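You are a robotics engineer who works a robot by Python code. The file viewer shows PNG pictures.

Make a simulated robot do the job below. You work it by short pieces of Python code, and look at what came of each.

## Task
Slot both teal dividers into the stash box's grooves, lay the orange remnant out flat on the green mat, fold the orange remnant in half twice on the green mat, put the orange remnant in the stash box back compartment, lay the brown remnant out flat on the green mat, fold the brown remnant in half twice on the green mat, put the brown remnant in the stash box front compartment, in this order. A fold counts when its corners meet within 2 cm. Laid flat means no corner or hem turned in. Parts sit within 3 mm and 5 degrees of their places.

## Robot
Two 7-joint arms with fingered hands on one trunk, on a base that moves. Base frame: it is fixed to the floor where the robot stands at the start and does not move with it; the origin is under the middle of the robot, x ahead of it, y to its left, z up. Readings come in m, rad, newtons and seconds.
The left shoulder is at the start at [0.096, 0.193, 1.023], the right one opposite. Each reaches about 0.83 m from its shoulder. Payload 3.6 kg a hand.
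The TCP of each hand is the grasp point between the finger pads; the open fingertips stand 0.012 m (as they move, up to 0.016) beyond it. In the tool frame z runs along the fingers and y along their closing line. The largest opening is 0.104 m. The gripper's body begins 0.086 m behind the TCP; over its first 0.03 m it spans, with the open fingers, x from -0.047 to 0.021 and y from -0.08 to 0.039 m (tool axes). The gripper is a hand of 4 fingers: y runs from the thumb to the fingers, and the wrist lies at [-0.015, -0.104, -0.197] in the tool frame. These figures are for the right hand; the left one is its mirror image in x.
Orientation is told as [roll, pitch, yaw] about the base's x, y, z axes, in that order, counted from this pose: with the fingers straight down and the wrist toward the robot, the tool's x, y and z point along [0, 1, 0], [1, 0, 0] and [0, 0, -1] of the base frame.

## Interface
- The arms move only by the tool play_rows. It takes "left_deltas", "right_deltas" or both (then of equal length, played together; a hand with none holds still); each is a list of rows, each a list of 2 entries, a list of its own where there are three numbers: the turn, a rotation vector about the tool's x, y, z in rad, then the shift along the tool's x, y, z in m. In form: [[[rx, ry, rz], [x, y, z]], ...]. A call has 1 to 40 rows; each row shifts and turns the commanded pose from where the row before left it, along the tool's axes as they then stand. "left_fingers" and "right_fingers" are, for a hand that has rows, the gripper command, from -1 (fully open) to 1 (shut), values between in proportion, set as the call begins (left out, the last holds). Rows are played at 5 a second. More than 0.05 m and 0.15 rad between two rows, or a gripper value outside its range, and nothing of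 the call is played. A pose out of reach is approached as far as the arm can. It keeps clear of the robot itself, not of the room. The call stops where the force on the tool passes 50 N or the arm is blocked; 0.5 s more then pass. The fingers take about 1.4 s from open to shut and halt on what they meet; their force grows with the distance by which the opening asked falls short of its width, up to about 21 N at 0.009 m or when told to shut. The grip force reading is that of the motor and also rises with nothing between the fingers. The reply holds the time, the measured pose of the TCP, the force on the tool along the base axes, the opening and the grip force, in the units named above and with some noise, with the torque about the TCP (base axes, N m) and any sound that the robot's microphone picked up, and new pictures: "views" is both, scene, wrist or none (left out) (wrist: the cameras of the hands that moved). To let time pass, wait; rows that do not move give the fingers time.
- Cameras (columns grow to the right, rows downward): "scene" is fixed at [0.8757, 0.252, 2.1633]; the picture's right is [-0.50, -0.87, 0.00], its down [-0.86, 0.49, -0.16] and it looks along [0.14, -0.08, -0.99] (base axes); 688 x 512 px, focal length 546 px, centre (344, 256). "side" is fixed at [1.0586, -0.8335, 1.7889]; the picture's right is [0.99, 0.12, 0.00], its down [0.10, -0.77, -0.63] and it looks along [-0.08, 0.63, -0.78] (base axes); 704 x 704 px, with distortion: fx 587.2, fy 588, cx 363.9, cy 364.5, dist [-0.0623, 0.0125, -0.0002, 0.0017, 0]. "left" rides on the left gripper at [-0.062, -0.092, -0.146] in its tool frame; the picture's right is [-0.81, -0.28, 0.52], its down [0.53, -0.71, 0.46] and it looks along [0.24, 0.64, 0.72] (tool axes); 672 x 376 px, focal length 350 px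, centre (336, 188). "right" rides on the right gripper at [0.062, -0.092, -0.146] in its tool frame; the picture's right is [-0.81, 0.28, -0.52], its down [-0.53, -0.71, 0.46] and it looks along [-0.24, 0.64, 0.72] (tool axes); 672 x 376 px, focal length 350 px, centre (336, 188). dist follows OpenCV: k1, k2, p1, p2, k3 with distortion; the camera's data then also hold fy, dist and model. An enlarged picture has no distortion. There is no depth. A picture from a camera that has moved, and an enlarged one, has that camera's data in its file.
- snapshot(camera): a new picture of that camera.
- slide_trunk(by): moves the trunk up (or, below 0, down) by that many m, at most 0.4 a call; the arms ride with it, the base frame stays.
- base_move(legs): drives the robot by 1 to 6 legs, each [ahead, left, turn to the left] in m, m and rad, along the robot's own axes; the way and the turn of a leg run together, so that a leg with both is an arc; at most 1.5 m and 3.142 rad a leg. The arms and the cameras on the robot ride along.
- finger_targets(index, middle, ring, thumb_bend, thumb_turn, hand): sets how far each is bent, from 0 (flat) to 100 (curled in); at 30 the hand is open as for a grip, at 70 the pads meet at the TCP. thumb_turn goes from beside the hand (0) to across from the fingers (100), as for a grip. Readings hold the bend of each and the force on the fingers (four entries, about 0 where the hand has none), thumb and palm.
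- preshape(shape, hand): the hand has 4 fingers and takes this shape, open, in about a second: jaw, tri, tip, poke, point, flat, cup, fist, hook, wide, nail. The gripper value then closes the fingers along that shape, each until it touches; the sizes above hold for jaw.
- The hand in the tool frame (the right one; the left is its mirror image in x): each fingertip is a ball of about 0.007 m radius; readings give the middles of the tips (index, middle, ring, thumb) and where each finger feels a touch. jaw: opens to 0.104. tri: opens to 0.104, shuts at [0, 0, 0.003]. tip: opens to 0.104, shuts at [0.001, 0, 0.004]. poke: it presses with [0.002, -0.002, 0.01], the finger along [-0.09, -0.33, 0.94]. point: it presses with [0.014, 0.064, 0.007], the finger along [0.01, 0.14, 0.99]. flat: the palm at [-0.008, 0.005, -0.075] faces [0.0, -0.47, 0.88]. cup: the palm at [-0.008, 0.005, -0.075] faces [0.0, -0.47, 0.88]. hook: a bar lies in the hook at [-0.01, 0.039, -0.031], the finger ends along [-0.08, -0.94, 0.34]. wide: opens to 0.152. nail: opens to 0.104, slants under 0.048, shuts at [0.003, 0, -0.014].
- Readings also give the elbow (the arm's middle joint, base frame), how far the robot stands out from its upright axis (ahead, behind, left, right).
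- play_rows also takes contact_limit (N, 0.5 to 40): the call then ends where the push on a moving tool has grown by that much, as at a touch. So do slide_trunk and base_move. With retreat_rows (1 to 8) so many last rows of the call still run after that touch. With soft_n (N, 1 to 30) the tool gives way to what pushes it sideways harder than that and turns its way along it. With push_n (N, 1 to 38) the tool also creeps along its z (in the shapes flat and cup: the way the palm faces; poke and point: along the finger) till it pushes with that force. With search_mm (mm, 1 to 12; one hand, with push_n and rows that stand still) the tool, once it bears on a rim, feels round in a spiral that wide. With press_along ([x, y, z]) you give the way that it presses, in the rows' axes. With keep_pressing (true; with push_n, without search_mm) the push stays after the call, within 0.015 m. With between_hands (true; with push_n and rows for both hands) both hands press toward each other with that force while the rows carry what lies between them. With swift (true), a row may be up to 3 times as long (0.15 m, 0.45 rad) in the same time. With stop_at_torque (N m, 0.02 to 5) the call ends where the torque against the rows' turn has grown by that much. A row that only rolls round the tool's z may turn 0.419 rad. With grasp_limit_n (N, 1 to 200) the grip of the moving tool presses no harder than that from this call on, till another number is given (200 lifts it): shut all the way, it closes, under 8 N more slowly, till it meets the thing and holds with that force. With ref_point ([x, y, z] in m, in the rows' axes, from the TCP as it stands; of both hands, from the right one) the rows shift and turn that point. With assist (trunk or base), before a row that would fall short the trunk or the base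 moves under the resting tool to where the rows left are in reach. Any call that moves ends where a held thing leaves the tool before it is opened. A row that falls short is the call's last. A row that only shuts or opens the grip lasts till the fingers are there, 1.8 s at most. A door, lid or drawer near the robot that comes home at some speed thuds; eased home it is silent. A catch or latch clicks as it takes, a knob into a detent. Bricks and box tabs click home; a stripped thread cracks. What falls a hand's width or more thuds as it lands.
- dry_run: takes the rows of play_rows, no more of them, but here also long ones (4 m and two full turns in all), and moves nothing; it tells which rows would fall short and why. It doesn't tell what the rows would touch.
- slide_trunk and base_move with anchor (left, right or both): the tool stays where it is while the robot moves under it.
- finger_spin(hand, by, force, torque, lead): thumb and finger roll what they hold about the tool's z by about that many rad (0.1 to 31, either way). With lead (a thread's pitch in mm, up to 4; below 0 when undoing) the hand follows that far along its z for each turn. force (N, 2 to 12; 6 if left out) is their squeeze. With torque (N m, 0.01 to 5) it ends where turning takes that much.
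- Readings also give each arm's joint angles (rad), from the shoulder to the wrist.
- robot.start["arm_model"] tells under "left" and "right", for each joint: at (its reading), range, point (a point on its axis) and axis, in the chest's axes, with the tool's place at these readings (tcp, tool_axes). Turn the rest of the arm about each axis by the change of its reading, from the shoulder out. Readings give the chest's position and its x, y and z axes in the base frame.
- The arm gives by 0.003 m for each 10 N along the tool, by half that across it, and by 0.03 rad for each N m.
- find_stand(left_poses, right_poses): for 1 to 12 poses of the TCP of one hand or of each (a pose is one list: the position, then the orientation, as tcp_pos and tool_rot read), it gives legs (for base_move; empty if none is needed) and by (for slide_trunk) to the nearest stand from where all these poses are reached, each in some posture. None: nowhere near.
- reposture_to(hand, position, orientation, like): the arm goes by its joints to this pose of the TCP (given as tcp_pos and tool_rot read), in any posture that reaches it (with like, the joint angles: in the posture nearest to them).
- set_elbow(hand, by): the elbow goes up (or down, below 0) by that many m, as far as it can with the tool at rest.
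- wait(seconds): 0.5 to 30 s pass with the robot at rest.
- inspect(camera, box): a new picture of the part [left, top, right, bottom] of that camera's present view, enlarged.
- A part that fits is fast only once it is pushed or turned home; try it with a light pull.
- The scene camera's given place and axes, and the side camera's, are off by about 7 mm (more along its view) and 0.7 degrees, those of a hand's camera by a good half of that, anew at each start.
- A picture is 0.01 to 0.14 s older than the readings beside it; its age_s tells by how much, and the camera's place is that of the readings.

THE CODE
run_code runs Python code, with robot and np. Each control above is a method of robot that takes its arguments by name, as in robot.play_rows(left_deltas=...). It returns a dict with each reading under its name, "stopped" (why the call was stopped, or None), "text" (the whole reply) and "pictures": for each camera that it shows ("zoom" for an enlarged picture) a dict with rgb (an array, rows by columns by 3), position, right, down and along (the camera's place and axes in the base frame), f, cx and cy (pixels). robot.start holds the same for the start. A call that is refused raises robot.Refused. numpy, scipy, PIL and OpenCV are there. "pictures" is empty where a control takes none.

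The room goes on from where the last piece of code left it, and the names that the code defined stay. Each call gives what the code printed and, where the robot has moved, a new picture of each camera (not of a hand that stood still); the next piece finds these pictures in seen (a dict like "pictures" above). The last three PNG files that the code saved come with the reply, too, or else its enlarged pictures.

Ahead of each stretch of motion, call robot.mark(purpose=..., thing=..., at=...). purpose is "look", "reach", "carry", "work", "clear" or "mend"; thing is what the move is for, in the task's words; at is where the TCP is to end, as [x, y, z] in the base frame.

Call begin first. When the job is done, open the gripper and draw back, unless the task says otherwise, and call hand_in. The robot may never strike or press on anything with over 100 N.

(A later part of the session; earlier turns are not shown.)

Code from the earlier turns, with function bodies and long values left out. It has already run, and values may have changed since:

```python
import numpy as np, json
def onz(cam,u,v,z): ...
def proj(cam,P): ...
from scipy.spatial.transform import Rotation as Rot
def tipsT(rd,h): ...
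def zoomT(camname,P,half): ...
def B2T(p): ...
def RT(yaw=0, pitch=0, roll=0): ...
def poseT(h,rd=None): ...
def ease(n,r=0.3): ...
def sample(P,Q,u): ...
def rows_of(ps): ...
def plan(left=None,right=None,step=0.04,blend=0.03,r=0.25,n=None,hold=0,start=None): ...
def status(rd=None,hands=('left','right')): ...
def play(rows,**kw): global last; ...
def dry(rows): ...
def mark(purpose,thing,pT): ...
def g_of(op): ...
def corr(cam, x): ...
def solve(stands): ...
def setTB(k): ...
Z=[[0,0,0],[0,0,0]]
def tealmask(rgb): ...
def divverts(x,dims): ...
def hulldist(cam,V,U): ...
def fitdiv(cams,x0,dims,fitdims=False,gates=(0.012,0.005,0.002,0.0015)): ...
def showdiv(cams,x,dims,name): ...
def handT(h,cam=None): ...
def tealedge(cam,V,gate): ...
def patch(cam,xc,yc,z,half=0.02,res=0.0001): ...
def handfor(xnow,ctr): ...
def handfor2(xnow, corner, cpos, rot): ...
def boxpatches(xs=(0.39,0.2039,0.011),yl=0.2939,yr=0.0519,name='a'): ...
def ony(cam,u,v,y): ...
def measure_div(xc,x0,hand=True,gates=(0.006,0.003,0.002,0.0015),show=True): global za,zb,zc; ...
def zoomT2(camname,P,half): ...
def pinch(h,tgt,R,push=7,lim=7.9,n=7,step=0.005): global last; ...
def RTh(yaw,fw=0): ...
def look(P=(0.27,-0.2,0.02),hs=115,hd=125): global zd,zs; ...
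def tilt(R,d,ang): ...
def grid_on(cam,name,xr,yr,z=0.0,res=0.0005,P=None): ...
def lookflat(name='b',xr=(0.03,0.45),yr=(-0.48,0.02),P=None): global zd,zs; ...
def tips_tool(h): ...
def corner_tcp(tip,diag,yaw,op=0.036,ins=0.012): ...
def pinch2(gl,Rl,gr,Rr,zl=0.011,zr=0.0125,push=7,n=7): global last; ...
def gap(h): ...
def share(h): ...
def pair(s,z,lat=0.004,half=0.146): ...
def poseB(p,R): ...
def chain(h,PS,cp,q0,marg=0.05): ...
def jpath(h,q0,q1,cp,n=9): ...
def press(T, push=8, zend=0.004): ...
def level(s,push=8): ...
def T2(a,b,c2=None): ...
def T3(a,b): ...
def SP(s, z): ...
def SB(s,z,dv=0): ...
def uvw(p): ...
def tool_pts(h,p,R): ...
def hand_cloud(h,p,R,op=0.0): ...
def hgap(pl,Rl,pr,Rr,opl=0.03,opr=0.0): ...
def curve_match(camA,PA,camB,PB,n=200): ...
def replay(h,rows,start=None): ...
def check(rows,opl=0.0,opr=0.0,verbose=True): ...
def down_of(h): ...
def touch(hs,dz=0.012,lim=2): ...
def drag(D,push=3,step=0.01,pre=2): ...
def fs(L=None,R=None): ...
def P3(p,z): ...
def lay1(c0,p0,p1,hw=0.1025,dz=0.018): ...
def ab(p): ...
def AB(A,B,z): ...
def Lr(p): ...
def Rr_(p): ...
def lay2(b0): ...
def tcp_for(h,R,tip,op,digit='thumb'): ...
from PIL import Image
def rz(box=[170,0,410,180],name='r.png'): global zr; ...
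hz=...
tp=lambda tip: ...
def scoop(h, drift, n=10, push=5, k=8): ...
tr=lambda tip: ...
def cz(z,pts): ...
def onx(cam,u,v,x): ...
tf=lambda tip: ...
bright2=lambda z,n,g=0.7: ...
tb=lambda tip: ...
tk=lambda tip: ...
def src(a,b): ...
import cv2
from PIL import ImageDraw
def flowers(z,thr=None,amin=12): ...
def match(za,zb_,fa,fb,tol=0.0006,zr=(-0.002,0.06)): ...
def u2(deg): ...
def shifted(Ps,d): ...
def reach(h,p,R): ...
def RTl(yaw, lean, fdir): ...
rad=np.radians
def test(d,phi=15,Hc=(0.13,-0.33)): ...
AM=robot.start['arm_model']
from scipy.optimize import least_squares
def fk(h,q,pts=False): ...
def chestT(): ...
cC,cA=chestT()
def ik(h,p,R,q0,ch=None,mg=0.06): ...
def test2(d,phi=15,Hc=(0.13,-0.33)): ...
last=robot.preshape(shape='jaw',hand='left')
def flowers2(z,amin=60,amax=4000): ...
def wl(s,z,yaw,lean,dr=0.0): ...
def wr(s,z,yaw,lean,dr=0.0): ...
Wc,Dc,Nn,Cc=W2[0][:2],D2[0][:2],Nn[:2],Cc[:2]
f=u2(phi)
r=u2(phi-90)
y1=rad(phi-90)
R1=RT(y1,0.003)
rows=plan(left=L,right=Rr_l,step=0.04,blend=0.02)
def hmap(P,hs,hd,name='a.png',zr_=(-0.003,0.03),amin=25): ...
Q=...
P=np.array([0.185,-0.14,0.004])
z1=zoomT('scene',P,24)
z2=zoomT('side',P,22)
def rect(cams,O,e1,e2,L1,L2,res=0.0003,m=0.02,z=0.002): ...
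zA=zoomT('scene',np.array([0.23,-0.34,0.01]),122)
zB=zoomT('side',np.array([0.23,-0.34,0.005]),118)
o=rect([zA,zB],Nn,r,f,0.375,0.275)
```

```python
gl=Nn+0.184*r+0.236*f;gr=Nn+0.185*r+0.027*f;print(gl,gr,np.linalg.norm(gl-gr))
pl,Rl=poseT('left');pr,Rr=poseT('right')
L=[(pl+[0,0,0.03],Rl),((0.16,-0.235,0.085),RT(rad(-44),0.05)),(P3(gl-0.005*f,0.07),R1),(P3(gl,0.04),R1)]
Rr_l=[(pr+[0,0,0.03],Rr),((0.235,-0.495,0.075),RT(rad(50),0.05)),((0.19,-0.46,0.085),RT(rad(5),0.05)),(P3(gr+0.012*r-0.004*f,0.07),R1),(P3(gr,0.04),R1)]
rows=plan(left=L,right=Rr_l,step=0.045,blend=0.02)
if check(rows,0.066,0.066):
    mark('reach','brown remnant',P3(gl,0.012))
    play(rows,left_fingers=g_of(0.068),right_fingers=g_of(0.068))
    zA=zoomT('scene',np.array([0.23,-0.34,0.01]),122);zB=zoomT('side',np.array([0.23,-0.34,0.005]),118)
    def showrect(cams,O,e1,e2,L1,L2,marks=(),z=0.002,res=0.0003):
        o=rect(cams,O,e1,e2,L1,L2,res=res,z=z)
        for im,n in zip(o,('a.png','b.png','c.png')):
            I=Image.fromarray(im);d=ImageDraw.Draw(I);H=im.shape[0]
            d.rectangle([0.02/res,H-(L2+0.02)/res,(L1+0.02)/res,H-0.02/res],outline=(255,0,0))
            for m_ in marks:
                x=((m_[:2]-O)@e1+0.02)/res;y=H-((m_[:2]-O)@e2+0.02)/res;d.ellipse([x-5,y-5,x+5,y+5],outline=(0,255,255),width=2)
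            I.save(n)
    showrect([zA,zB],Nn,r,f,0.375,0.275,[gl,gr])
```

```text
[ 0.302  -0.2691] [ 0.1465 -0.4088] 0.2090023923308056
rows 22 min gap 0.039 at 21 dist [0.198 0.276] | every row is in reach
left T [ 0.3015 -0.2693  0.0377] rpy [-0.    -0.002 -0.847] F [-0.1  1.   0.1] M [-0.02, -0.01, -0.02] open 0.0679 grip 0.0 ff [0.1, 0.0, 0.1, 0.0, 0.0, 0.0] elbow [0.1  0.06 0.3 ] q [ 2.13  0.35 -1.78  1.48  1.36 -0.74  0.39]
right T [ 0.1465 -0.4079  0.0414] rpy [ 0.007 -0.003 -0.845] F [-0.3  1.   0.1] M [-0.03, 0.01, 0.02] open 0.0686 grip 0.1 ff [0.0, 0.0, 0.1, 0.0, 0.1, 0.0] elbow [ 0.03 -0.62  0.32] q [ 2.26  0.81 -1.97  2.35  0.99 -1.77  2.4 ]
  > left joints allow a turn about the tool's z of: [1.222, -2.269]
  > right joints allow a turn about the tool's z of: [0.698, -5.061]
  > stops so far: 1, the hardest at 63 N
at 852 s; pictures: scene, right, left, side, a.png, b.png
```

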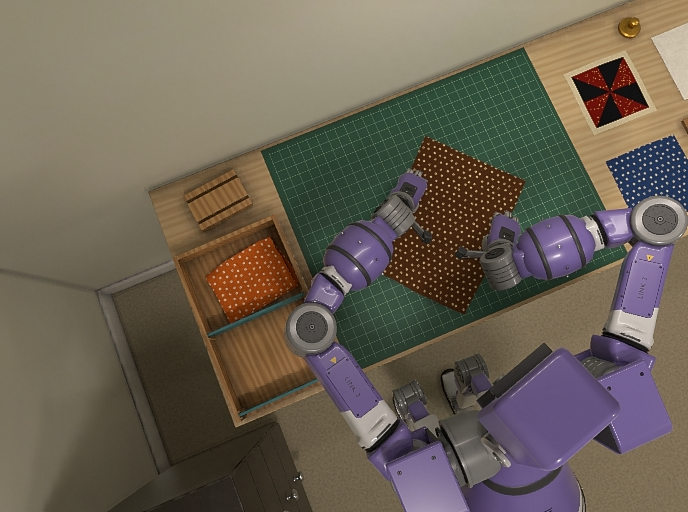

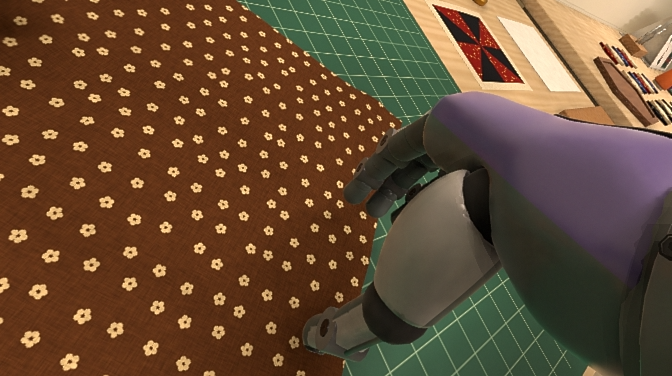

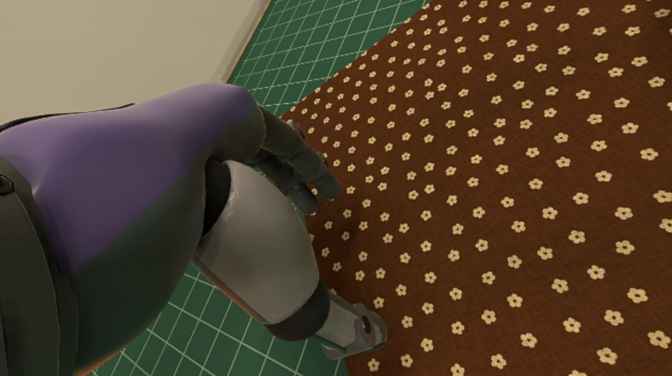

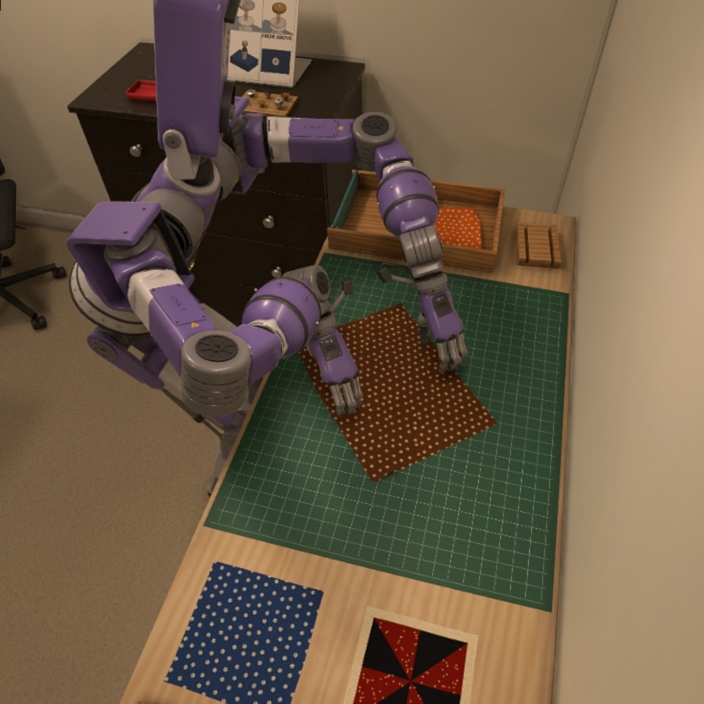

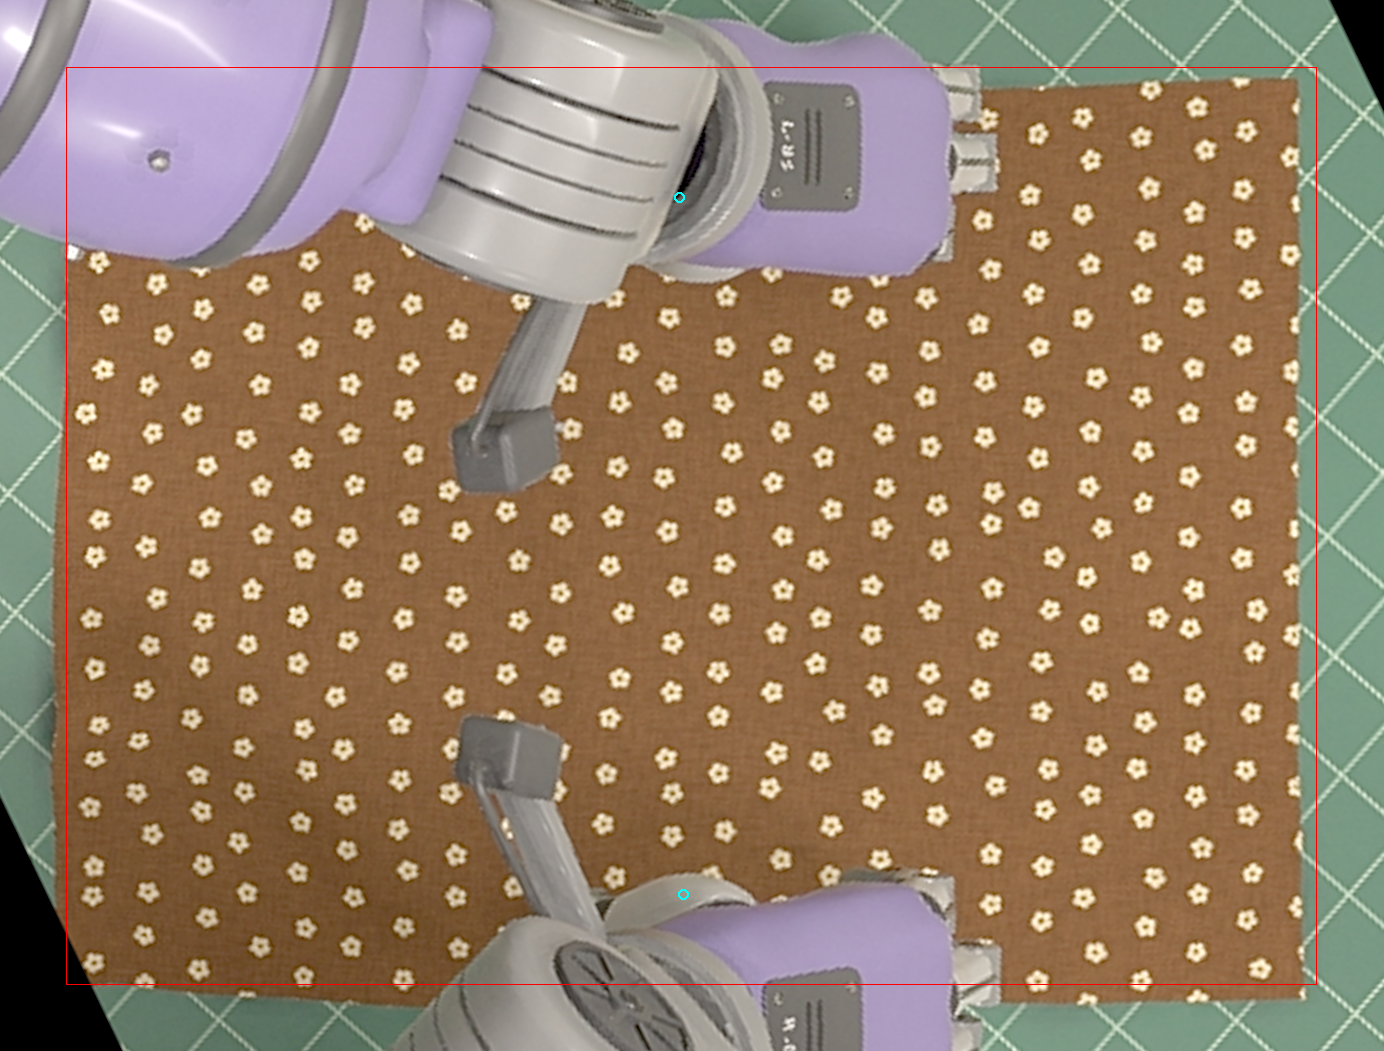

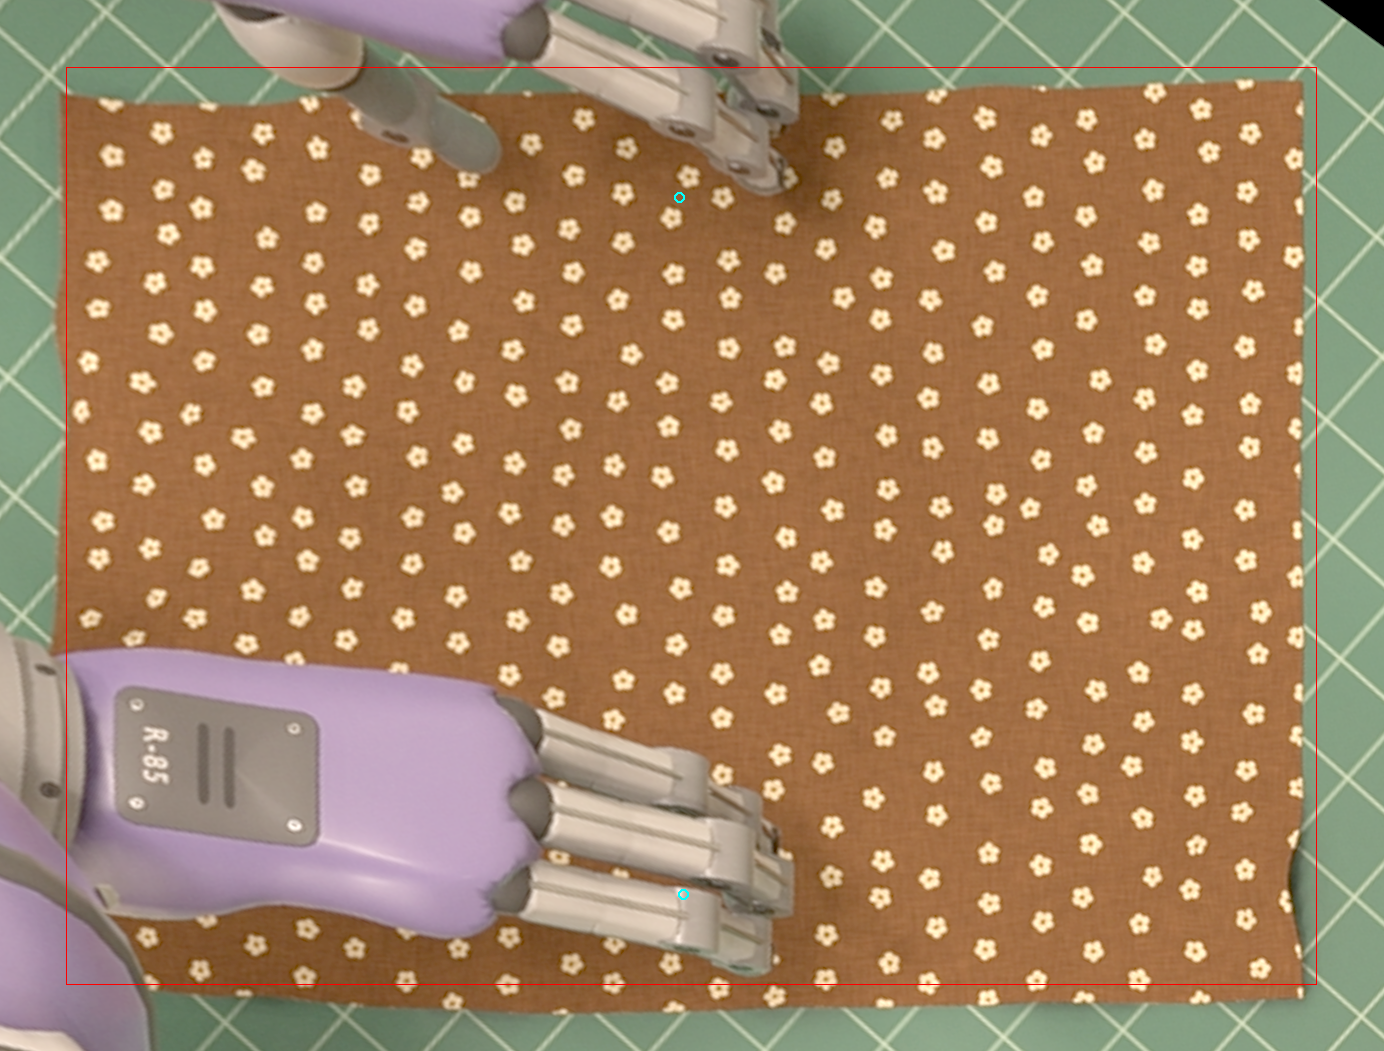

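```python
def st(P): return np.array([(P[:2]-Nn)@r,(P[:2]-Nn)@f])
def cmp_flowers(h,zfix,O,rad_=0.06,z=0.0012,amin=25):
    zh=hz(h,P3(O,z),150,'c.png');fh=flowers2(zh,80,6000);ff=flowers2(zfix,amin)
    Ph=np.array([onz(zh,a_[0],a_[1],z) for a_ in fh]);Pf=np.array([onz(zfix,a_[0],a_[1],z) for a_ in ff])
    D=[]
    for p in Ph:
        if np.linalg.norm(p[:2]-O)<rad_:
            d=Pf[:,:2]-p[:2];j=np.linalg.norm(d,axis=1).argmin()
            if np.linalg.norm(d[j])<0.006: D.append(-d[j])
    D=np.array(D);return np.median(D,0),len(D),D.std(0)
for h,g in(('left',gl-0.02*f),('right',gr+0.02*f)):
    for nm,zf in(('side',zoomT('side',P3(g,0.001),45)),('scene',zoomT('scene',P3(g,0.001),45))):
        try:
            m_,n_,sd=cmp_flowers(h,zf,g);print(h,nm,'hand-fixed along r,f',(m_@r).round(4),(m_@f).round(4),n_,sd.round(4))
        except Exception as e: print(h,nm,e)
    print([st(t).round(4) for t in tipsT(last,h)],st(poseT(h)[0]).round(4))
```

```text
left side hand-fixed along r,f -0.0025 -0.0017 36 [0.0005 0.001 ]
left scene hand-fixed along r,f -0.0022 -0.0015 19 [0.0003 0.0004]
[array([0.2251, 0.2297]), array([0.2248, 0.2472]), array([0.225 , 0.2628]), array([0.1426, 0.2357])] [0.1838 0.2355]
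right side hand-fixed along r,f -0.0 0.0006 22 [0.0006 0.0007]
right scene hand-fixed along r,f 0.0001 0.0005 24 [0.0003 0.0002]
[array([0.2256, 0.0337]), array([0.2248, 0.0163]), array([ 0.2245, -0.0003]), array([0.1426, 0.0274])] [0.1843 0.0276]
at 852 s; pictures: c.png
```

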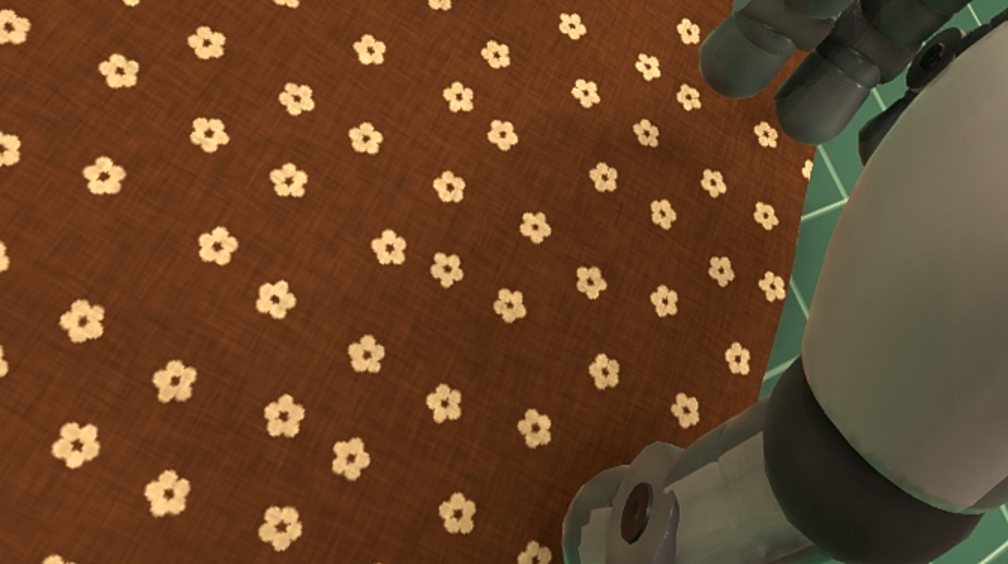

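```python
gl=Nn+0.183*r+0.2345*f;gr=Nn+0.185*r+0.029*f
mark('reach','brown remnant',P3(gl,0.012))
R1=RT(y1,0.003)
play(plan(left=[(P3(gl,0.021),R1)],right=[(P3(gr,0.021),R1)],n=3))
s=press({'left':(gl,R1),'right':(gr,R1)})
print([st(poseT(h)[0]).round(4) for h in('left','right')],tipsT(last,'left')[:,2],tipsT(last,'right')[:,2])
```

```text
left T [ 0.3    -0.269   0.0216] rpy [ 0.001 -0.001 -0.84 ] F [1.2 0.5 0.5] M [-0.01, -0.01, 0.05] open 0.0679 grip 0.2 ff [0.0, 0.0, 0.0, 0.0, 0.0, 0.1] elbow [0.1  0.06 0.29] q [ 2.12  0.35 -1.82  1.48  1.33 -0.71  0.43]
right T [ 0.1484 -0.4098  0.0193] rpy [-0.007  0.004 -0.844] F [-0.6 -0.6 -0.1] M [0.0, -0.01, -0.01] open 0.0686 grip 0.1 ff [0.1, 0.0, 0.0, 0.0, 0.0, 0.0] elbow [ 0.03 -0.61  0.31] q [ 2.24  0.79 -2.02  2.31  0.96 -1.73  2.42]
  > left joints allow a turn about the tool's z of: [1.222, -2.269]
  > right joints allow a turn about the tool's z of: [0.698, -1.571]
  > stops so far: 1, the hardest at 63 N
STOPPED: stopped in row 4 (right hand): the force on the tool changed by as much as was asked; the commanded pose now lies on the row's line, as far along as the tool got
left T [ 0.2988 -0.2684  0.0126] rpy [ 0.001 -0.001 -0.84 ] F [-0.3  0.3  0.1] M [0.0, 0.0, 0.0] open 0.0679 grip 0.0 ff [0.0, 0.0, 0.0, 0.0, 0.0, 0.1] elbow [0.09 0.06 0.28] q [ 2.1   0.34 -1.82  1.47  1.31 -0.7   0.43]
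right T [ 0.1481 -0.4076  0.0123] rpy [-0.001 -0.004 -0.847] F [-0.4 -0.2  1.6] M [-0.06, -0.04, 0.0] open 0.0685 grip 0.1 ff [0.0, 0.0, 0.0, 0.1, 0.1, 0.1] elbow [ 0.03 -0.61  0.31] q [ 2.22  0.78 -2.03  2.31  0.93 -1.74  2.43]
  > left joints allow a turn about the tool's z of: [1.222, -2.269]
  > right joints allow a turn about the tool's z of: [0.698, -1.571]
  > stops so far: 1, the hardest at 63 N
  > stopped in row 4 (right hand): the force on the tool changed by as much as was asked; the commanded pose now lies on the row's line, as far along as the tool got
left T [ 0.3005 -0.2704  0.0112] rpy [ 0.004 -0.011 -0.843] F [-1.7 -0.   8.3] M [0.09, 0.03, 0.04] open 0.067 grip 0.1 ff [0.0, 0.0, 0.1, 0.1, 0.0, 0.0] elbow [0.09 0.06 0.28] q [ 2.09  0.34 -1.82  1.47  1.3  -0.69  0.43]
right T [ 0.1481 -0.4073  0.0118] rpy [ 0.001 -0.008 -0.845] F [0.3 0.1 6.8] M [-0.06, 0.06, 0.04] open 0.0678 grip 0.1 ff [0.1, 0.1, 0.0, 0.0, 0.0, 0.1] elbow [ 0.03 -0.61  0.31] q [ 2.22  0.78 -2.02  2.31  0.92 -1.74  2.43]
  > left joints allow a turn about the tool's z of: [1.222, -2.269]
  > right joints allow a turn about the tool's z of: [0.698, -1.571]
  > stops so far: 1, the hardest at 63 N
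{'left': (-0.011, 8.3), 'right': (0.0023, 6.8)}
[array([0.184, 0.234]), array([0.1849, 0.0292])] [0.0079 0.0071 0.0119 0.0076] [0.0083 0.0087 0.0118 0.0089]
at 855 s; pictures: scene, right, left, side
```

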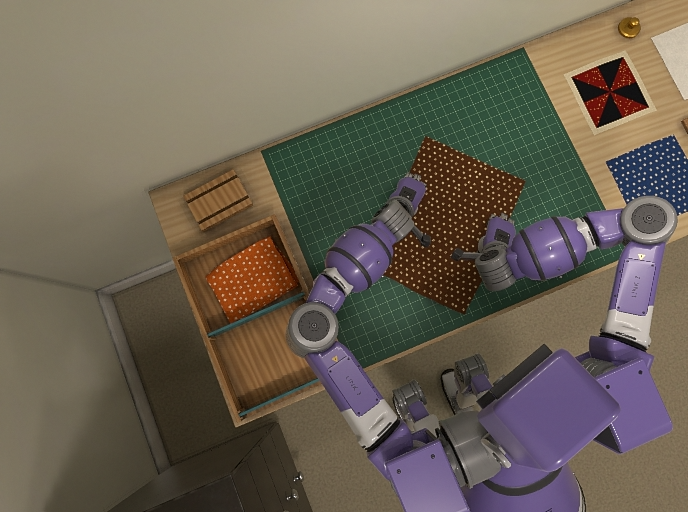

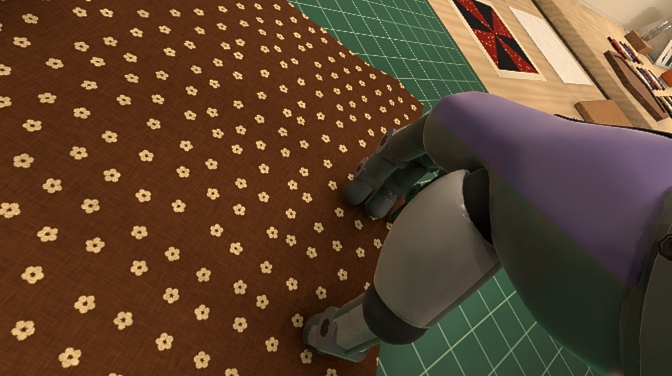

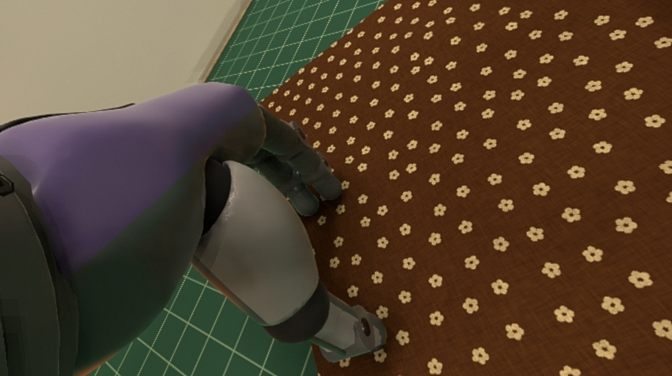

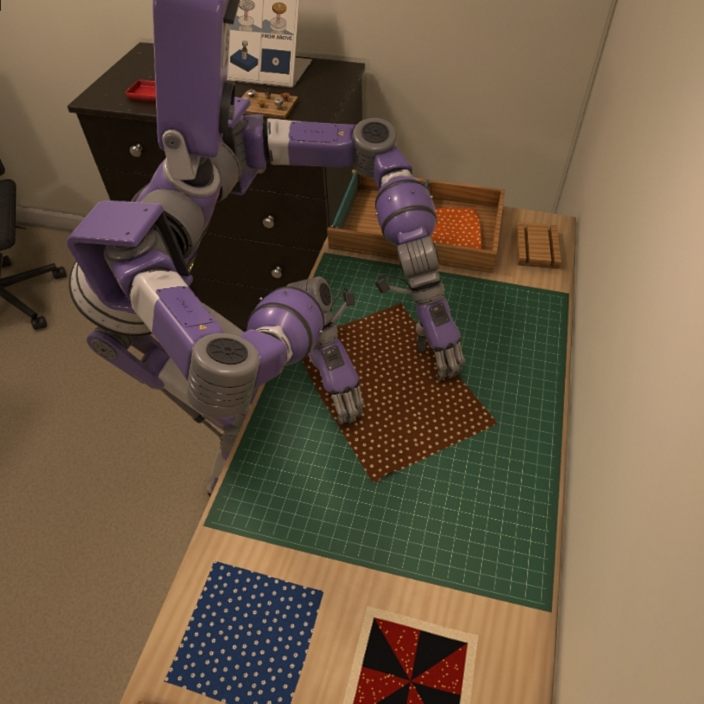

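```python
mark('work','brown remnant',poseT('left')[0])
play({h+'_deltas':[Z]*11 for h in('left','right')},push_n=7,left_fingers=1,right_fingers=1,grasp_limit_n=7.9)
print(gap('left'),gap('right'),[st(poseT(h)[0]).round(4) for h in('left','right')],[st(t).round(4)[0] for h in('left','right') for t in tipsT(last,h)])
zA=zoomT('scene',np.array([0.23,-0.34,0.01]),122);zB=zoomT('side',np.array([0.23,-0.34,0.005]),118)
showrect([zA,zB],Nn,r,f,0.375,0.275,[gl,gr])
```

```text
left T [ 0.3024 -0.2696  0.0122] rpy [ 0.002 -0.01  -0.841] F [-1.6  0.5  8.2] M [0.18, 0.15, 0.02] open 0.0047 grip 0.0 ff [0.0, 0.0, 0.0, 0.1, 0.0, 0.0] elbow [0.09 0.06 0.28] q [ 2.09  0.34 -1.82  1.46  1.3  -0.7   0.43]
right T [ 0.1482 -0.4068  0.0129] rpy [ 0.003 -0.008 -0.845] F [-0.9  1.   5. ] M [0.07, 0.04, 0.01] open 0.0065 grip 0.1 ff [0.0, 0.0, 0.1, 0.1, 0.1, 0.0] elbow [ 0.04 -0.61  0.31] q [ 2.22  0.78 -2.02  2.31  0.92 -1.74  2.44]
  > left joints allow a turn about the tool's z of: [1.222, -2.269]
  > right joints allow a turn about the tool's z of: [0.698, -1.571]
  > stops so far: 1, the hardest at 63 N
0.0208 0.0236 [array([0.1847, 0.236 ]), array([0.1846, 0.0296])] [np.float64(0.1894), np.float64(0.1907), np.float64(0.1866), np.float64(0.1693), np.float64(0.1902), np.float64(0.1934), np.float64(0.1869), np.float64(0.1682)]
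at 859 s; pictures: scene, right, left, side, a.png, b.png
```

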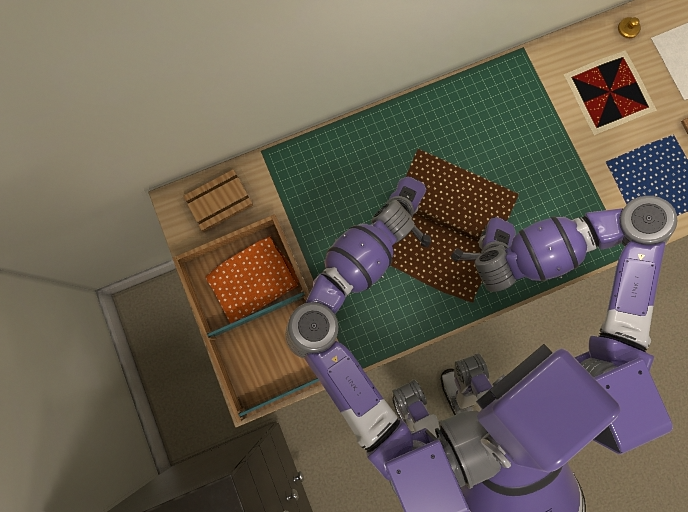

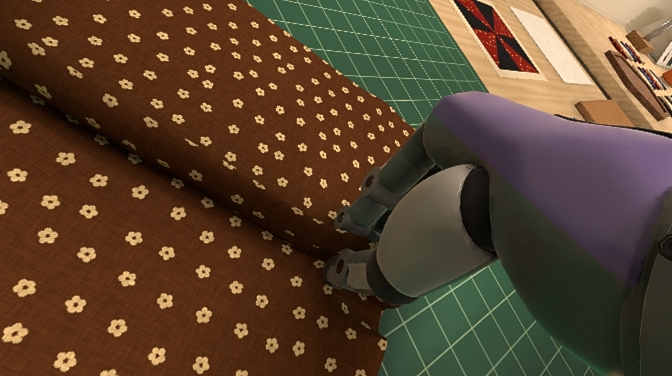

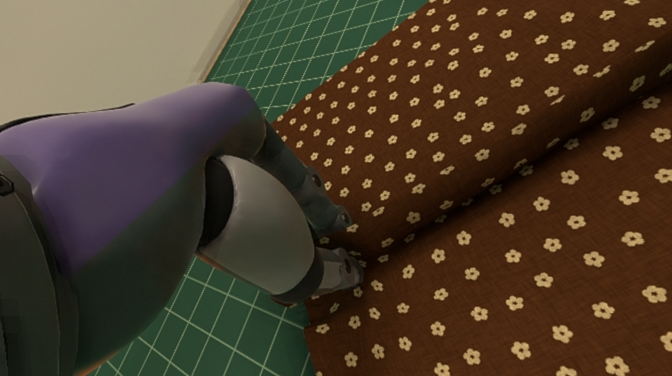

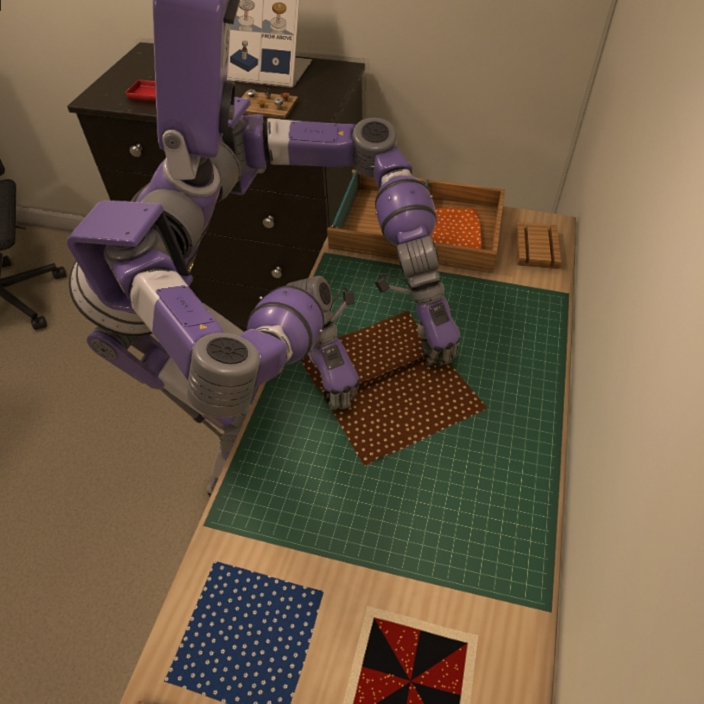

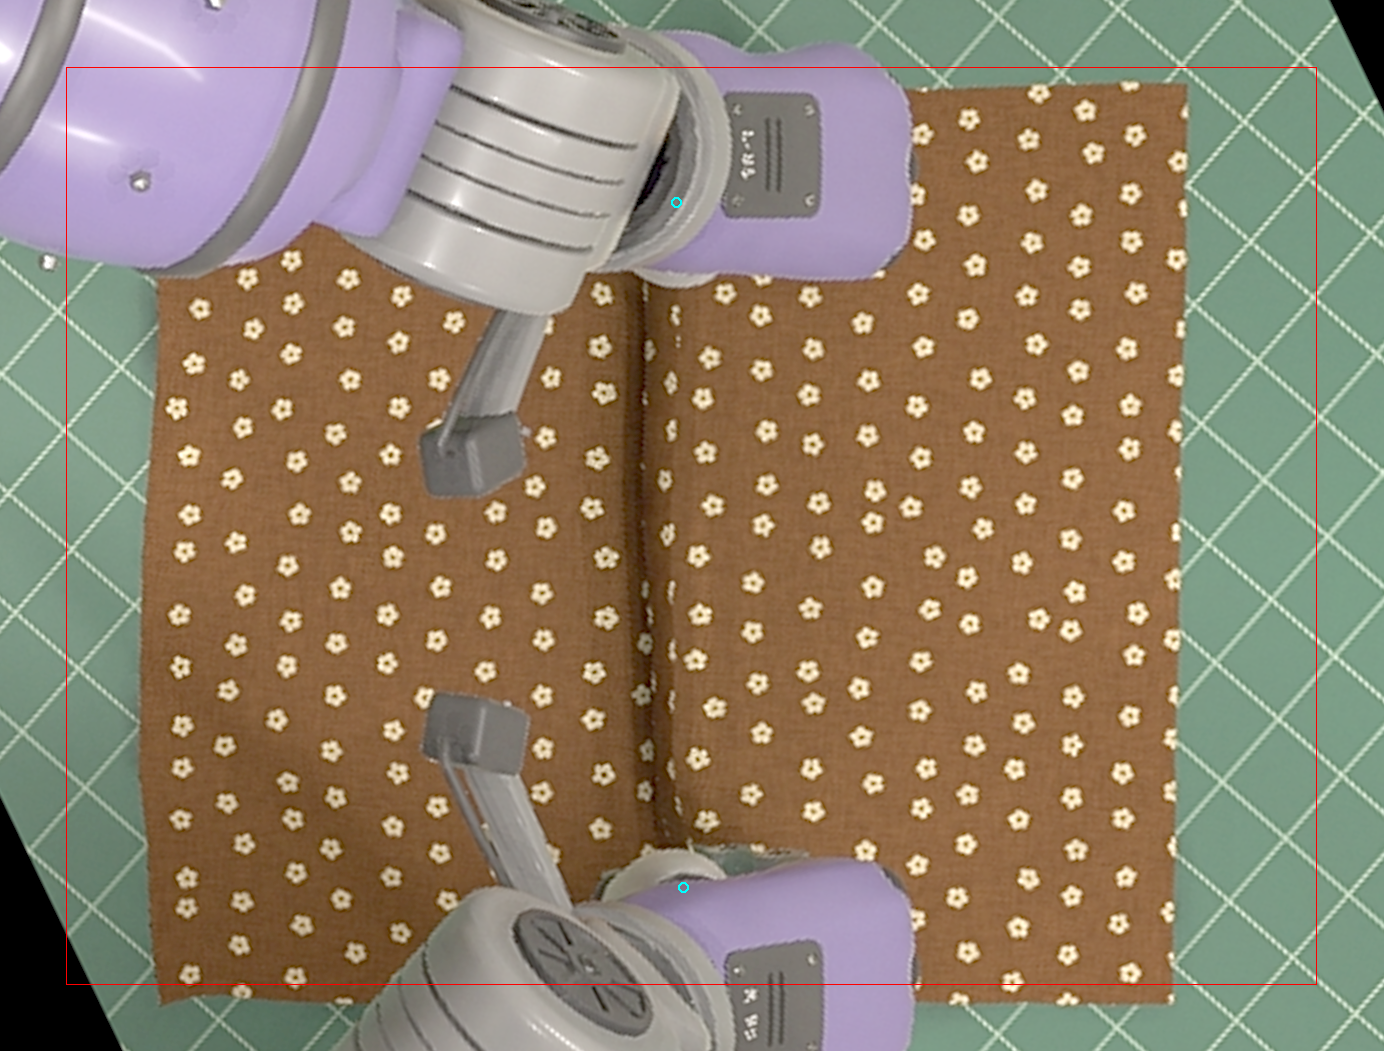

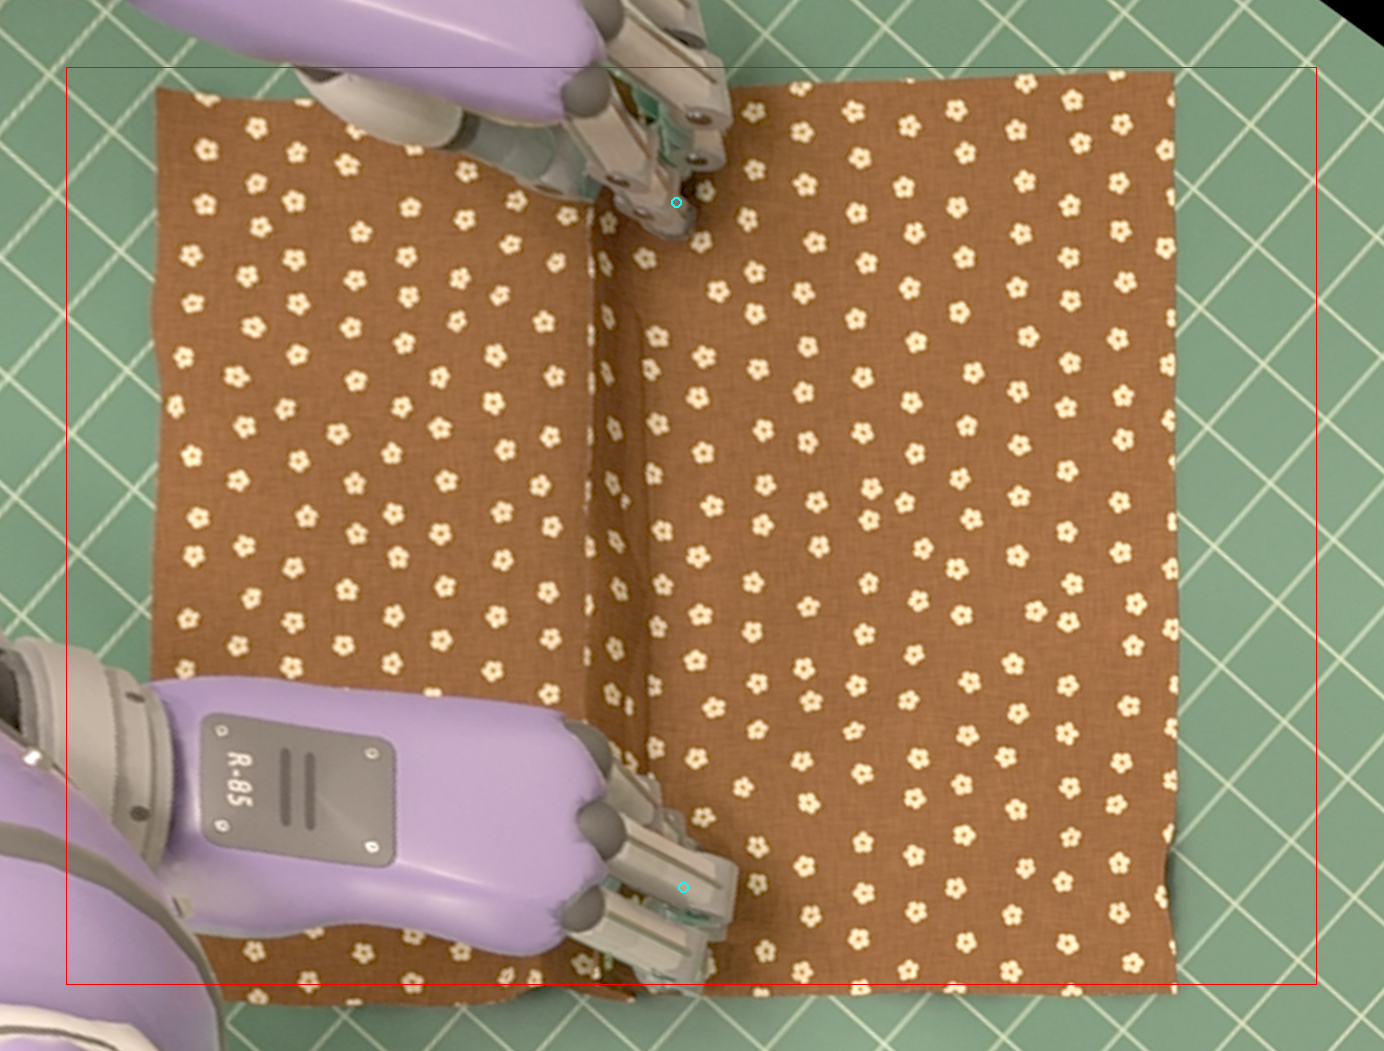

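```python
play({h+'_deltas':[Z]*4 for h in('left','right')},push_n=5,left_fingers=1,right_fingers=1,grasp_limit_n=12)
print(gap('left'),gap('right'),np.linalg.norm(poseT('left')[0]-poseT('right')[0]))
def lay1b(c0,psi,hw=0.1015,zh=0.195,p1=-0.4):
    c0=np.array(c0);a1=u2(psi);b1=u2(psi+90);y=rad(psi);out={}
    for h,sg in(('left',1),('right',-1)):
        p,R=poseT(h);c=c0+sg*hw*b1
        mid=(poseT('left')[0][:2]+poseT('right')[0][:2])/2;pc=mid+sg*hw*f
        out[h]=([(P3(pc,0.06),R),(P3(pc*0.75+c*0.25,0.175),RT((y1*0.75+y*0.25),-0.03)),(P3(c-0.015*a1,zh),RT(y,-0.1))],
                [(P3(c+0.02*a1,0.158),RT(y,-0.12)),(P3(c+0.165*a1,0.03),RT(y,p1+0.02)),(P3(c+0.185*a1,0.021),RT(y,p1))])
    return out
for c0,psi in [((0.115,-0.165),-42),((0.12,-0.20),-42),((0.125,-0.20),-50),((0.11,-0.17),-35)]:
    o=lay1b(c0,psi);print(c0,psi)
    check(plan(left=o['left'][0]+o['left'][1],right=o['right'][0]+o['right'][1],step=0.04))
    cen=np.array(c0)+0.095*u2(psi)
    for h,sg in(('left',-1),('right',1)):
        Q=np.array(last[h+'_joint angles']);qs=[]
        for p,R in o[h][0]+o[h][1]+[(P3(cen+sg*0.067*u2(psi),0.05),RT(rad(psi+45))),(P3(cen+sg*0.067*u2(psi),0.012),RT(rad(psi+90)))]:
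            Q,e=ik(h,p,R,Q);qs.append((Q.round(2),round(e,3)))
        print('  ',h,qs[2],qs[5],qs[7])
```

```text
left T [ 0.3008 -0.2702  0.0129] rpy [ 0.004 -0.006 -0.841] F [-0.9  0.6  4.4] M [0.09, 0.03, 0.0] open 0.0001 grip 12.2 ff [0.0, 0.0, 0.0, 0.0, 0.0, 0.0] elbow [0.1  0.06 0.28] q [ 2.09  0.34 -1.82  1.47  1.3  -0.7   0.43]
right T [ 0.148  -0.4067  0.0132] rpy [ 0.    -0.003 -0.844] F [-0.6  1.5  4.4] M [0.08, 0.05, 0.0] open 0.0 grip 11.3 ff [0.0, 0.0, 0.0, 0.1, 0.0, 0.0] elbow [ 0.04 -0.61  0.31] q [ 2.22  0.78 -2.02  2.31  0.93 -1.74  2.43]
  > left joints allow a turn about the tool's z of: [1.222, -2.269]
  > right joints allow a turn about the tool's z of: [0.698, -1.571]
  > stops so far: 1, the hardest at 63 N
0.0111 0.0123 0.20490412660355614
(0.115, -0.165) -42
rows 19 min gap 0.032 at 2 dist [0.202 0.205] | every row is in reach
   left (array([ 2.49,  1.03, -1.65,  2.12,  1.66, -1.16,  0.39]), np.float64(0.0)) (array([ 2.1 ,  0.16, -1.76,  0.99,  1.64, -1.16,  0.1 ]), np.float64(0.0)) (array([ 2.05,  0.25, -1.81,  2.05,  1.08, -1.95,  2.63]), np.float64(0.0))
   right (array([ 2.62,  0.24, -1.55,  2.3 ,  1.83, -1.86,  2.74]), np.float64(0.0)) (array([ 2.26,  0.78, -1.93,  1.99,  1.32, -1.38,  1.98]), np.float64(0.0)) (array([ 2.31,  0.69, -2.11,  1.89,  1.2 , -0.54,  0.58]), np.float64(0.0))
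(0.12, -0.2) -42
rows 19 min gap 0.032 at 2 dist [0.202 0.205] | every row is in reach
   left (array([ 2.5 ,  0.92, -1.66,  2.09,  1.62, -1.14,  0.49]), np.float64(0.0)) (array([ 2.09,  0.04, -1.74,  0.84,  1.64, -1.17,  0.07]), np.float64(0.0)) (array([ 2.05,  0.14, -1.8 ,  1.94,  1.11, -1.95,  2.63]), np.float64(0.0))
   right (array([ 2.63,  0.37, -1.56,  2.38,  1.81, -1.86,  2.69]), np.float64(0.0)) (array([ 2.26,  0.88, -1.93,  1.98,  1.31, -1.37,  1.88]), np.float64(0.0)) (array([ 2.23,  0.81, -2.01,  1.88,  1.29, -0.59,  0.38]), np.float64(0.0))
(0.125, -0.2) -50
rows 18 min gap 0.032 at 2 dist [0.203 0.204] | every row is in reach
   left (array([ 2.45,  0.87, -1.64,  1.99,  1.7 , -1.13,  0.28]), np.float64(0.0)) (array([ 2.08, -0.06, -1.73,  0.73,  1.68, -1.19, -0.09]), np.float64(0.0)) (array([ 2.01,  0.18, -1.77,  1.99,  1.  , -1.95,  2.48]), np.float64(0.0))
   right (array([ 2.64,  0.3 , -1.58,  2.31,  1.88, -1.87,  2.83]), np.float64(0.0)) (array([ 2.3 ,  0.92, -1.98,  2.07,  1.31, -1.4 ,  2.06]), np.float64(0.0)) (array([ 2.41,  0.8 , -2.24,  1.98,  1.07, -0.52,  0.78]), np.float64(0.0))
(0.11, -0.17) -35
rows 20 min gap 0.031 at 7 dist [0.199 0.205] | every row is in reach
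   left (array([ 2.53,  1.05, -1.67,  2.21,  1.59, -1.19,  0.59]), np.float64(0.0)) (array([ 2.11,  0.23, -1.76,  1.07,  1.6 , -1.16,  0.24]), np.float64(0.0)) (array([ 2.08,  0.21, -1.83,  2.  ,  1.18, -1.95,  2.75]), np.float64(0.0))
   right (array([ 2.62,  0.32, -1.54,  2.36,  1.77, -1.85,  2.61]), np.float64(0.0)) (array([ 2.23,  0.76, -1.9 ,  1.91,  1.32, -1.36,  1.81]), np.float64(0.0)) (array([ 2.14,  0.71, -1.89,  1.81,  1.37, -0.63,  0.24]), np.float64(0.0))
at 860 s; pictures: scene, side
```

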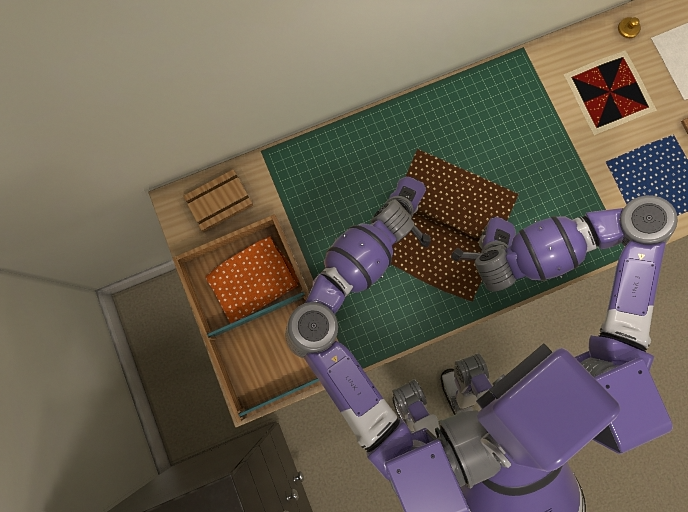

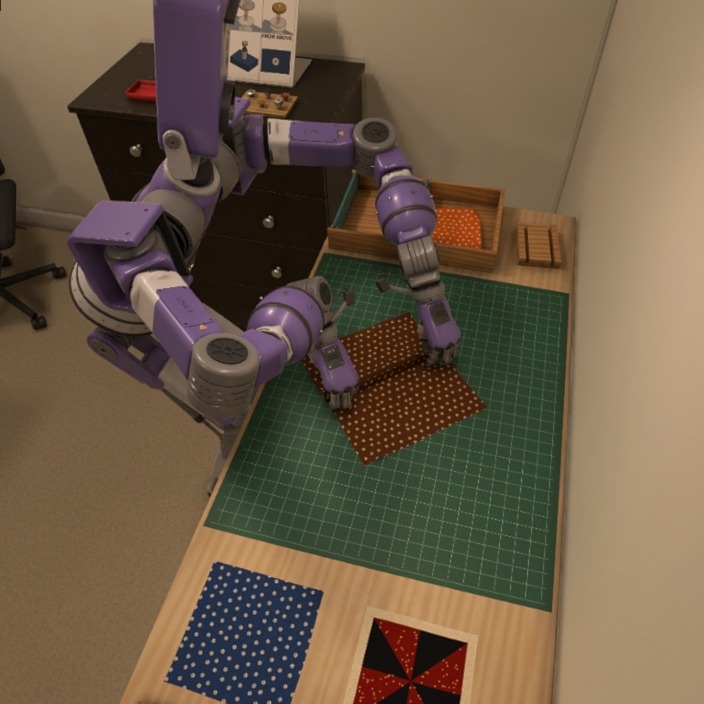

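```python
def margin(h,q):
    rg=np.array(AM[h]['range']);m=np.minimum(q-rg[:,0],rg[:,1]-q);m[3]=min(m[3],q[3]-0.55);return m.min(),int(m.argmin())+1
def ikm(h,p,R,Q):
    # prefer mid-range joints
    rg=np.array(AM[h]['range']);c,A=cC,cA;pc=A.T@(np.array(p)-c);Rc=A.T@R
    def fun(q):
        pp,RR=fk(h,q);m=np.minimum(q-rg[:,0],rg[:,1]-q)
        return np.r_[pp-pc,0.2*Rot.from_matrix(RR@Rc.T).as_rotvec(),0.004*np.maximum(0,0.35-m),0.0002*(q-Q)]
    s=least_squares(fun,np.clip(Q,rg[:,0]+0.01,rg[:,1]-0.01),bounds=(rg[:,0],rg[:,1]),max_nfev=50);return s.x,np.linalg.norm(s.fun[:6])
cC,cA=chestT()
for psi in(-48,-56):
  for c0 in [(0.135,-0.17),(0.155,-0.14),(0.15,-0.11),(0.175,-0.11)]:
    o=lay1b(c0,psi);cen=np.array(c0)+0.095*u2(psi);res=[]
    for h,sg in(('left',-1),('right',1)):
        Q=np.array(last[h+'_joint angles']);g2=cen+sg*0.067*u2(psi)
        seq=[o[h][0][2],o[h][1][2],(P3(g2,0.05),RT(rad(psi+45))),(P3(g2,0.012),RT(rad(psi+90)))]
        for i,(p,R) in enumerate(seq):
            Q,e=ikm(h,p,R,Q);m=margin(h,Q)
            if i!=2: res.append('%s%d:%.2f(j%d)%s'%(h[0],i,m[0],m[1],'!' if e>0.002 else ''))
    print(psi,c0,cen.round(3),' '.join(res))
```

```text
-48 (0.135, -0.17) [ 0.199 -0.241] l0:0.52(j1) l1:0.21(j4) l3:0.35(j6) r0:0.22(j1) r1:0.52(j4) r3:0.46(j3)
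-48 (0.155, -0.14) [ 0.219 -0.211] l0:0.55(j1) l1:0.08(j4) l3:0.35(j6) r0:0.24(j1) r1:0.57(j6) r3:0.56(j3)
-48 (0.15, -0.11) [ 0.214 -0.181] l0:0.56(j1) l1:0.24(j4) l3:0.35(j6) r0:0.23(j1) r1:0.57(j6) r3:0.51(j3)
-48 (0.175, -0.11) [ 0.239 -0.181] l0:0.58(j1) l1:-0.18(j4) l3:0.35(j6) r0:0.25(j1) r1:0.60(j6) r3:0.56(j3)
-56 (0.135, -0.17) [ 0.188 -0.249] l0:0.57(j1) l1:0.19(j4) l3:0.35(j6) r0:0.14(j7) r1:0.40(j4) r3:0.36(j3)
-56 (0.155, -0.14) [ 0.208 -0.219] l0:0.60(j1) l1:0.07(j4) l3:0.35(j6) r0:0.20(j7) r1:0.50(j4) r3:0.42(j3)
-56 (0.15, -0.11) [ 0.203 -0.189] l0:0.60(j1) l1:0.25(j4) l3:0.35(j6) r0:0.19(j7) r1:0.50(j4) r3:0.46(j3)
-56 (0.175, -0.11) [ 0.228 -0.189] l0:0.62(j1) l1:-0.14(j4) l3:0.35(j6) r0:0.22(j1) r1:0.56(j6) r3:0.45(j3)
at 860 s; pictures: none, as the robot has not moved
```

```python
psi=-50;c0=np.array([0.14,-0.135]);o=lay1b(c0,psi)
rows=plan(left=o['left'][0],right=o['right'][0],step=0.026,blend=0.04)
ok2=check(plan(left=o['left'][0]+o['left'][1],right=o['right'][0]+o['right'][1],step=0.03))
if ok2 and check(rows):
    mark('work','brown remnant',o['left'][0][-1][0])
    play(rows);print(gap('left'),gap('right'))
    zd=zoomT('side',P3(c0,0.08),100);bright2(zd,'a.png',0.55)
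    cl=handT('left');cr=handT('right');bright2(cl,'b.png',0.5);bright2(cr,'c.png',0.5)
```

```text
rows 26 min gap 0.032 at 3 dist [0.203 0.205] | every row is in reach
rows 17 min gap 0.032 at 3 dist [0.202 0.205] | every row is in reach
left T [ 0.2102 -0.0587  0.1915] rpy [-0.001  0.099 -0.877] F [0.4 1.1 0.1] M [0.0, -0.02, 0.0] open 0.0001 grip 12.0 ff [0.1, 0.0, 0.0, 0.1, 0.0, 0.0] elbow [-0.03  0.23  0.36] q [ 2.44  1.01 -1.64  1.93  1.78 -1.15  0.05]
right T [ 0.0525 -0.1889  0.1918] rpy [-0.003  0.099 -0.872] F [ 0.1  0.1 -0.1] M [0.01, -0.03, -0.02] open 0.0 grip 11.6 ff [0.0, 0.1, 0.0, 0.0, 0.1, 0.0] elbow [ 0.06 -0.41  0.46] q [ 2.66  0.09 -1.62  2.09  1.87 -1.84  2.8 ]
  > left joints allow a turn about the tool's z of: [2.793, -3.316]
  > right joints allow a turn about the tool's z of: [0.524, -5.585]
  > stops so far: 1, the hardest at 63 N
0.0111 0.0125
at 865 s; pictures: scene, right, left, side, a.png, b.png, c.png
```

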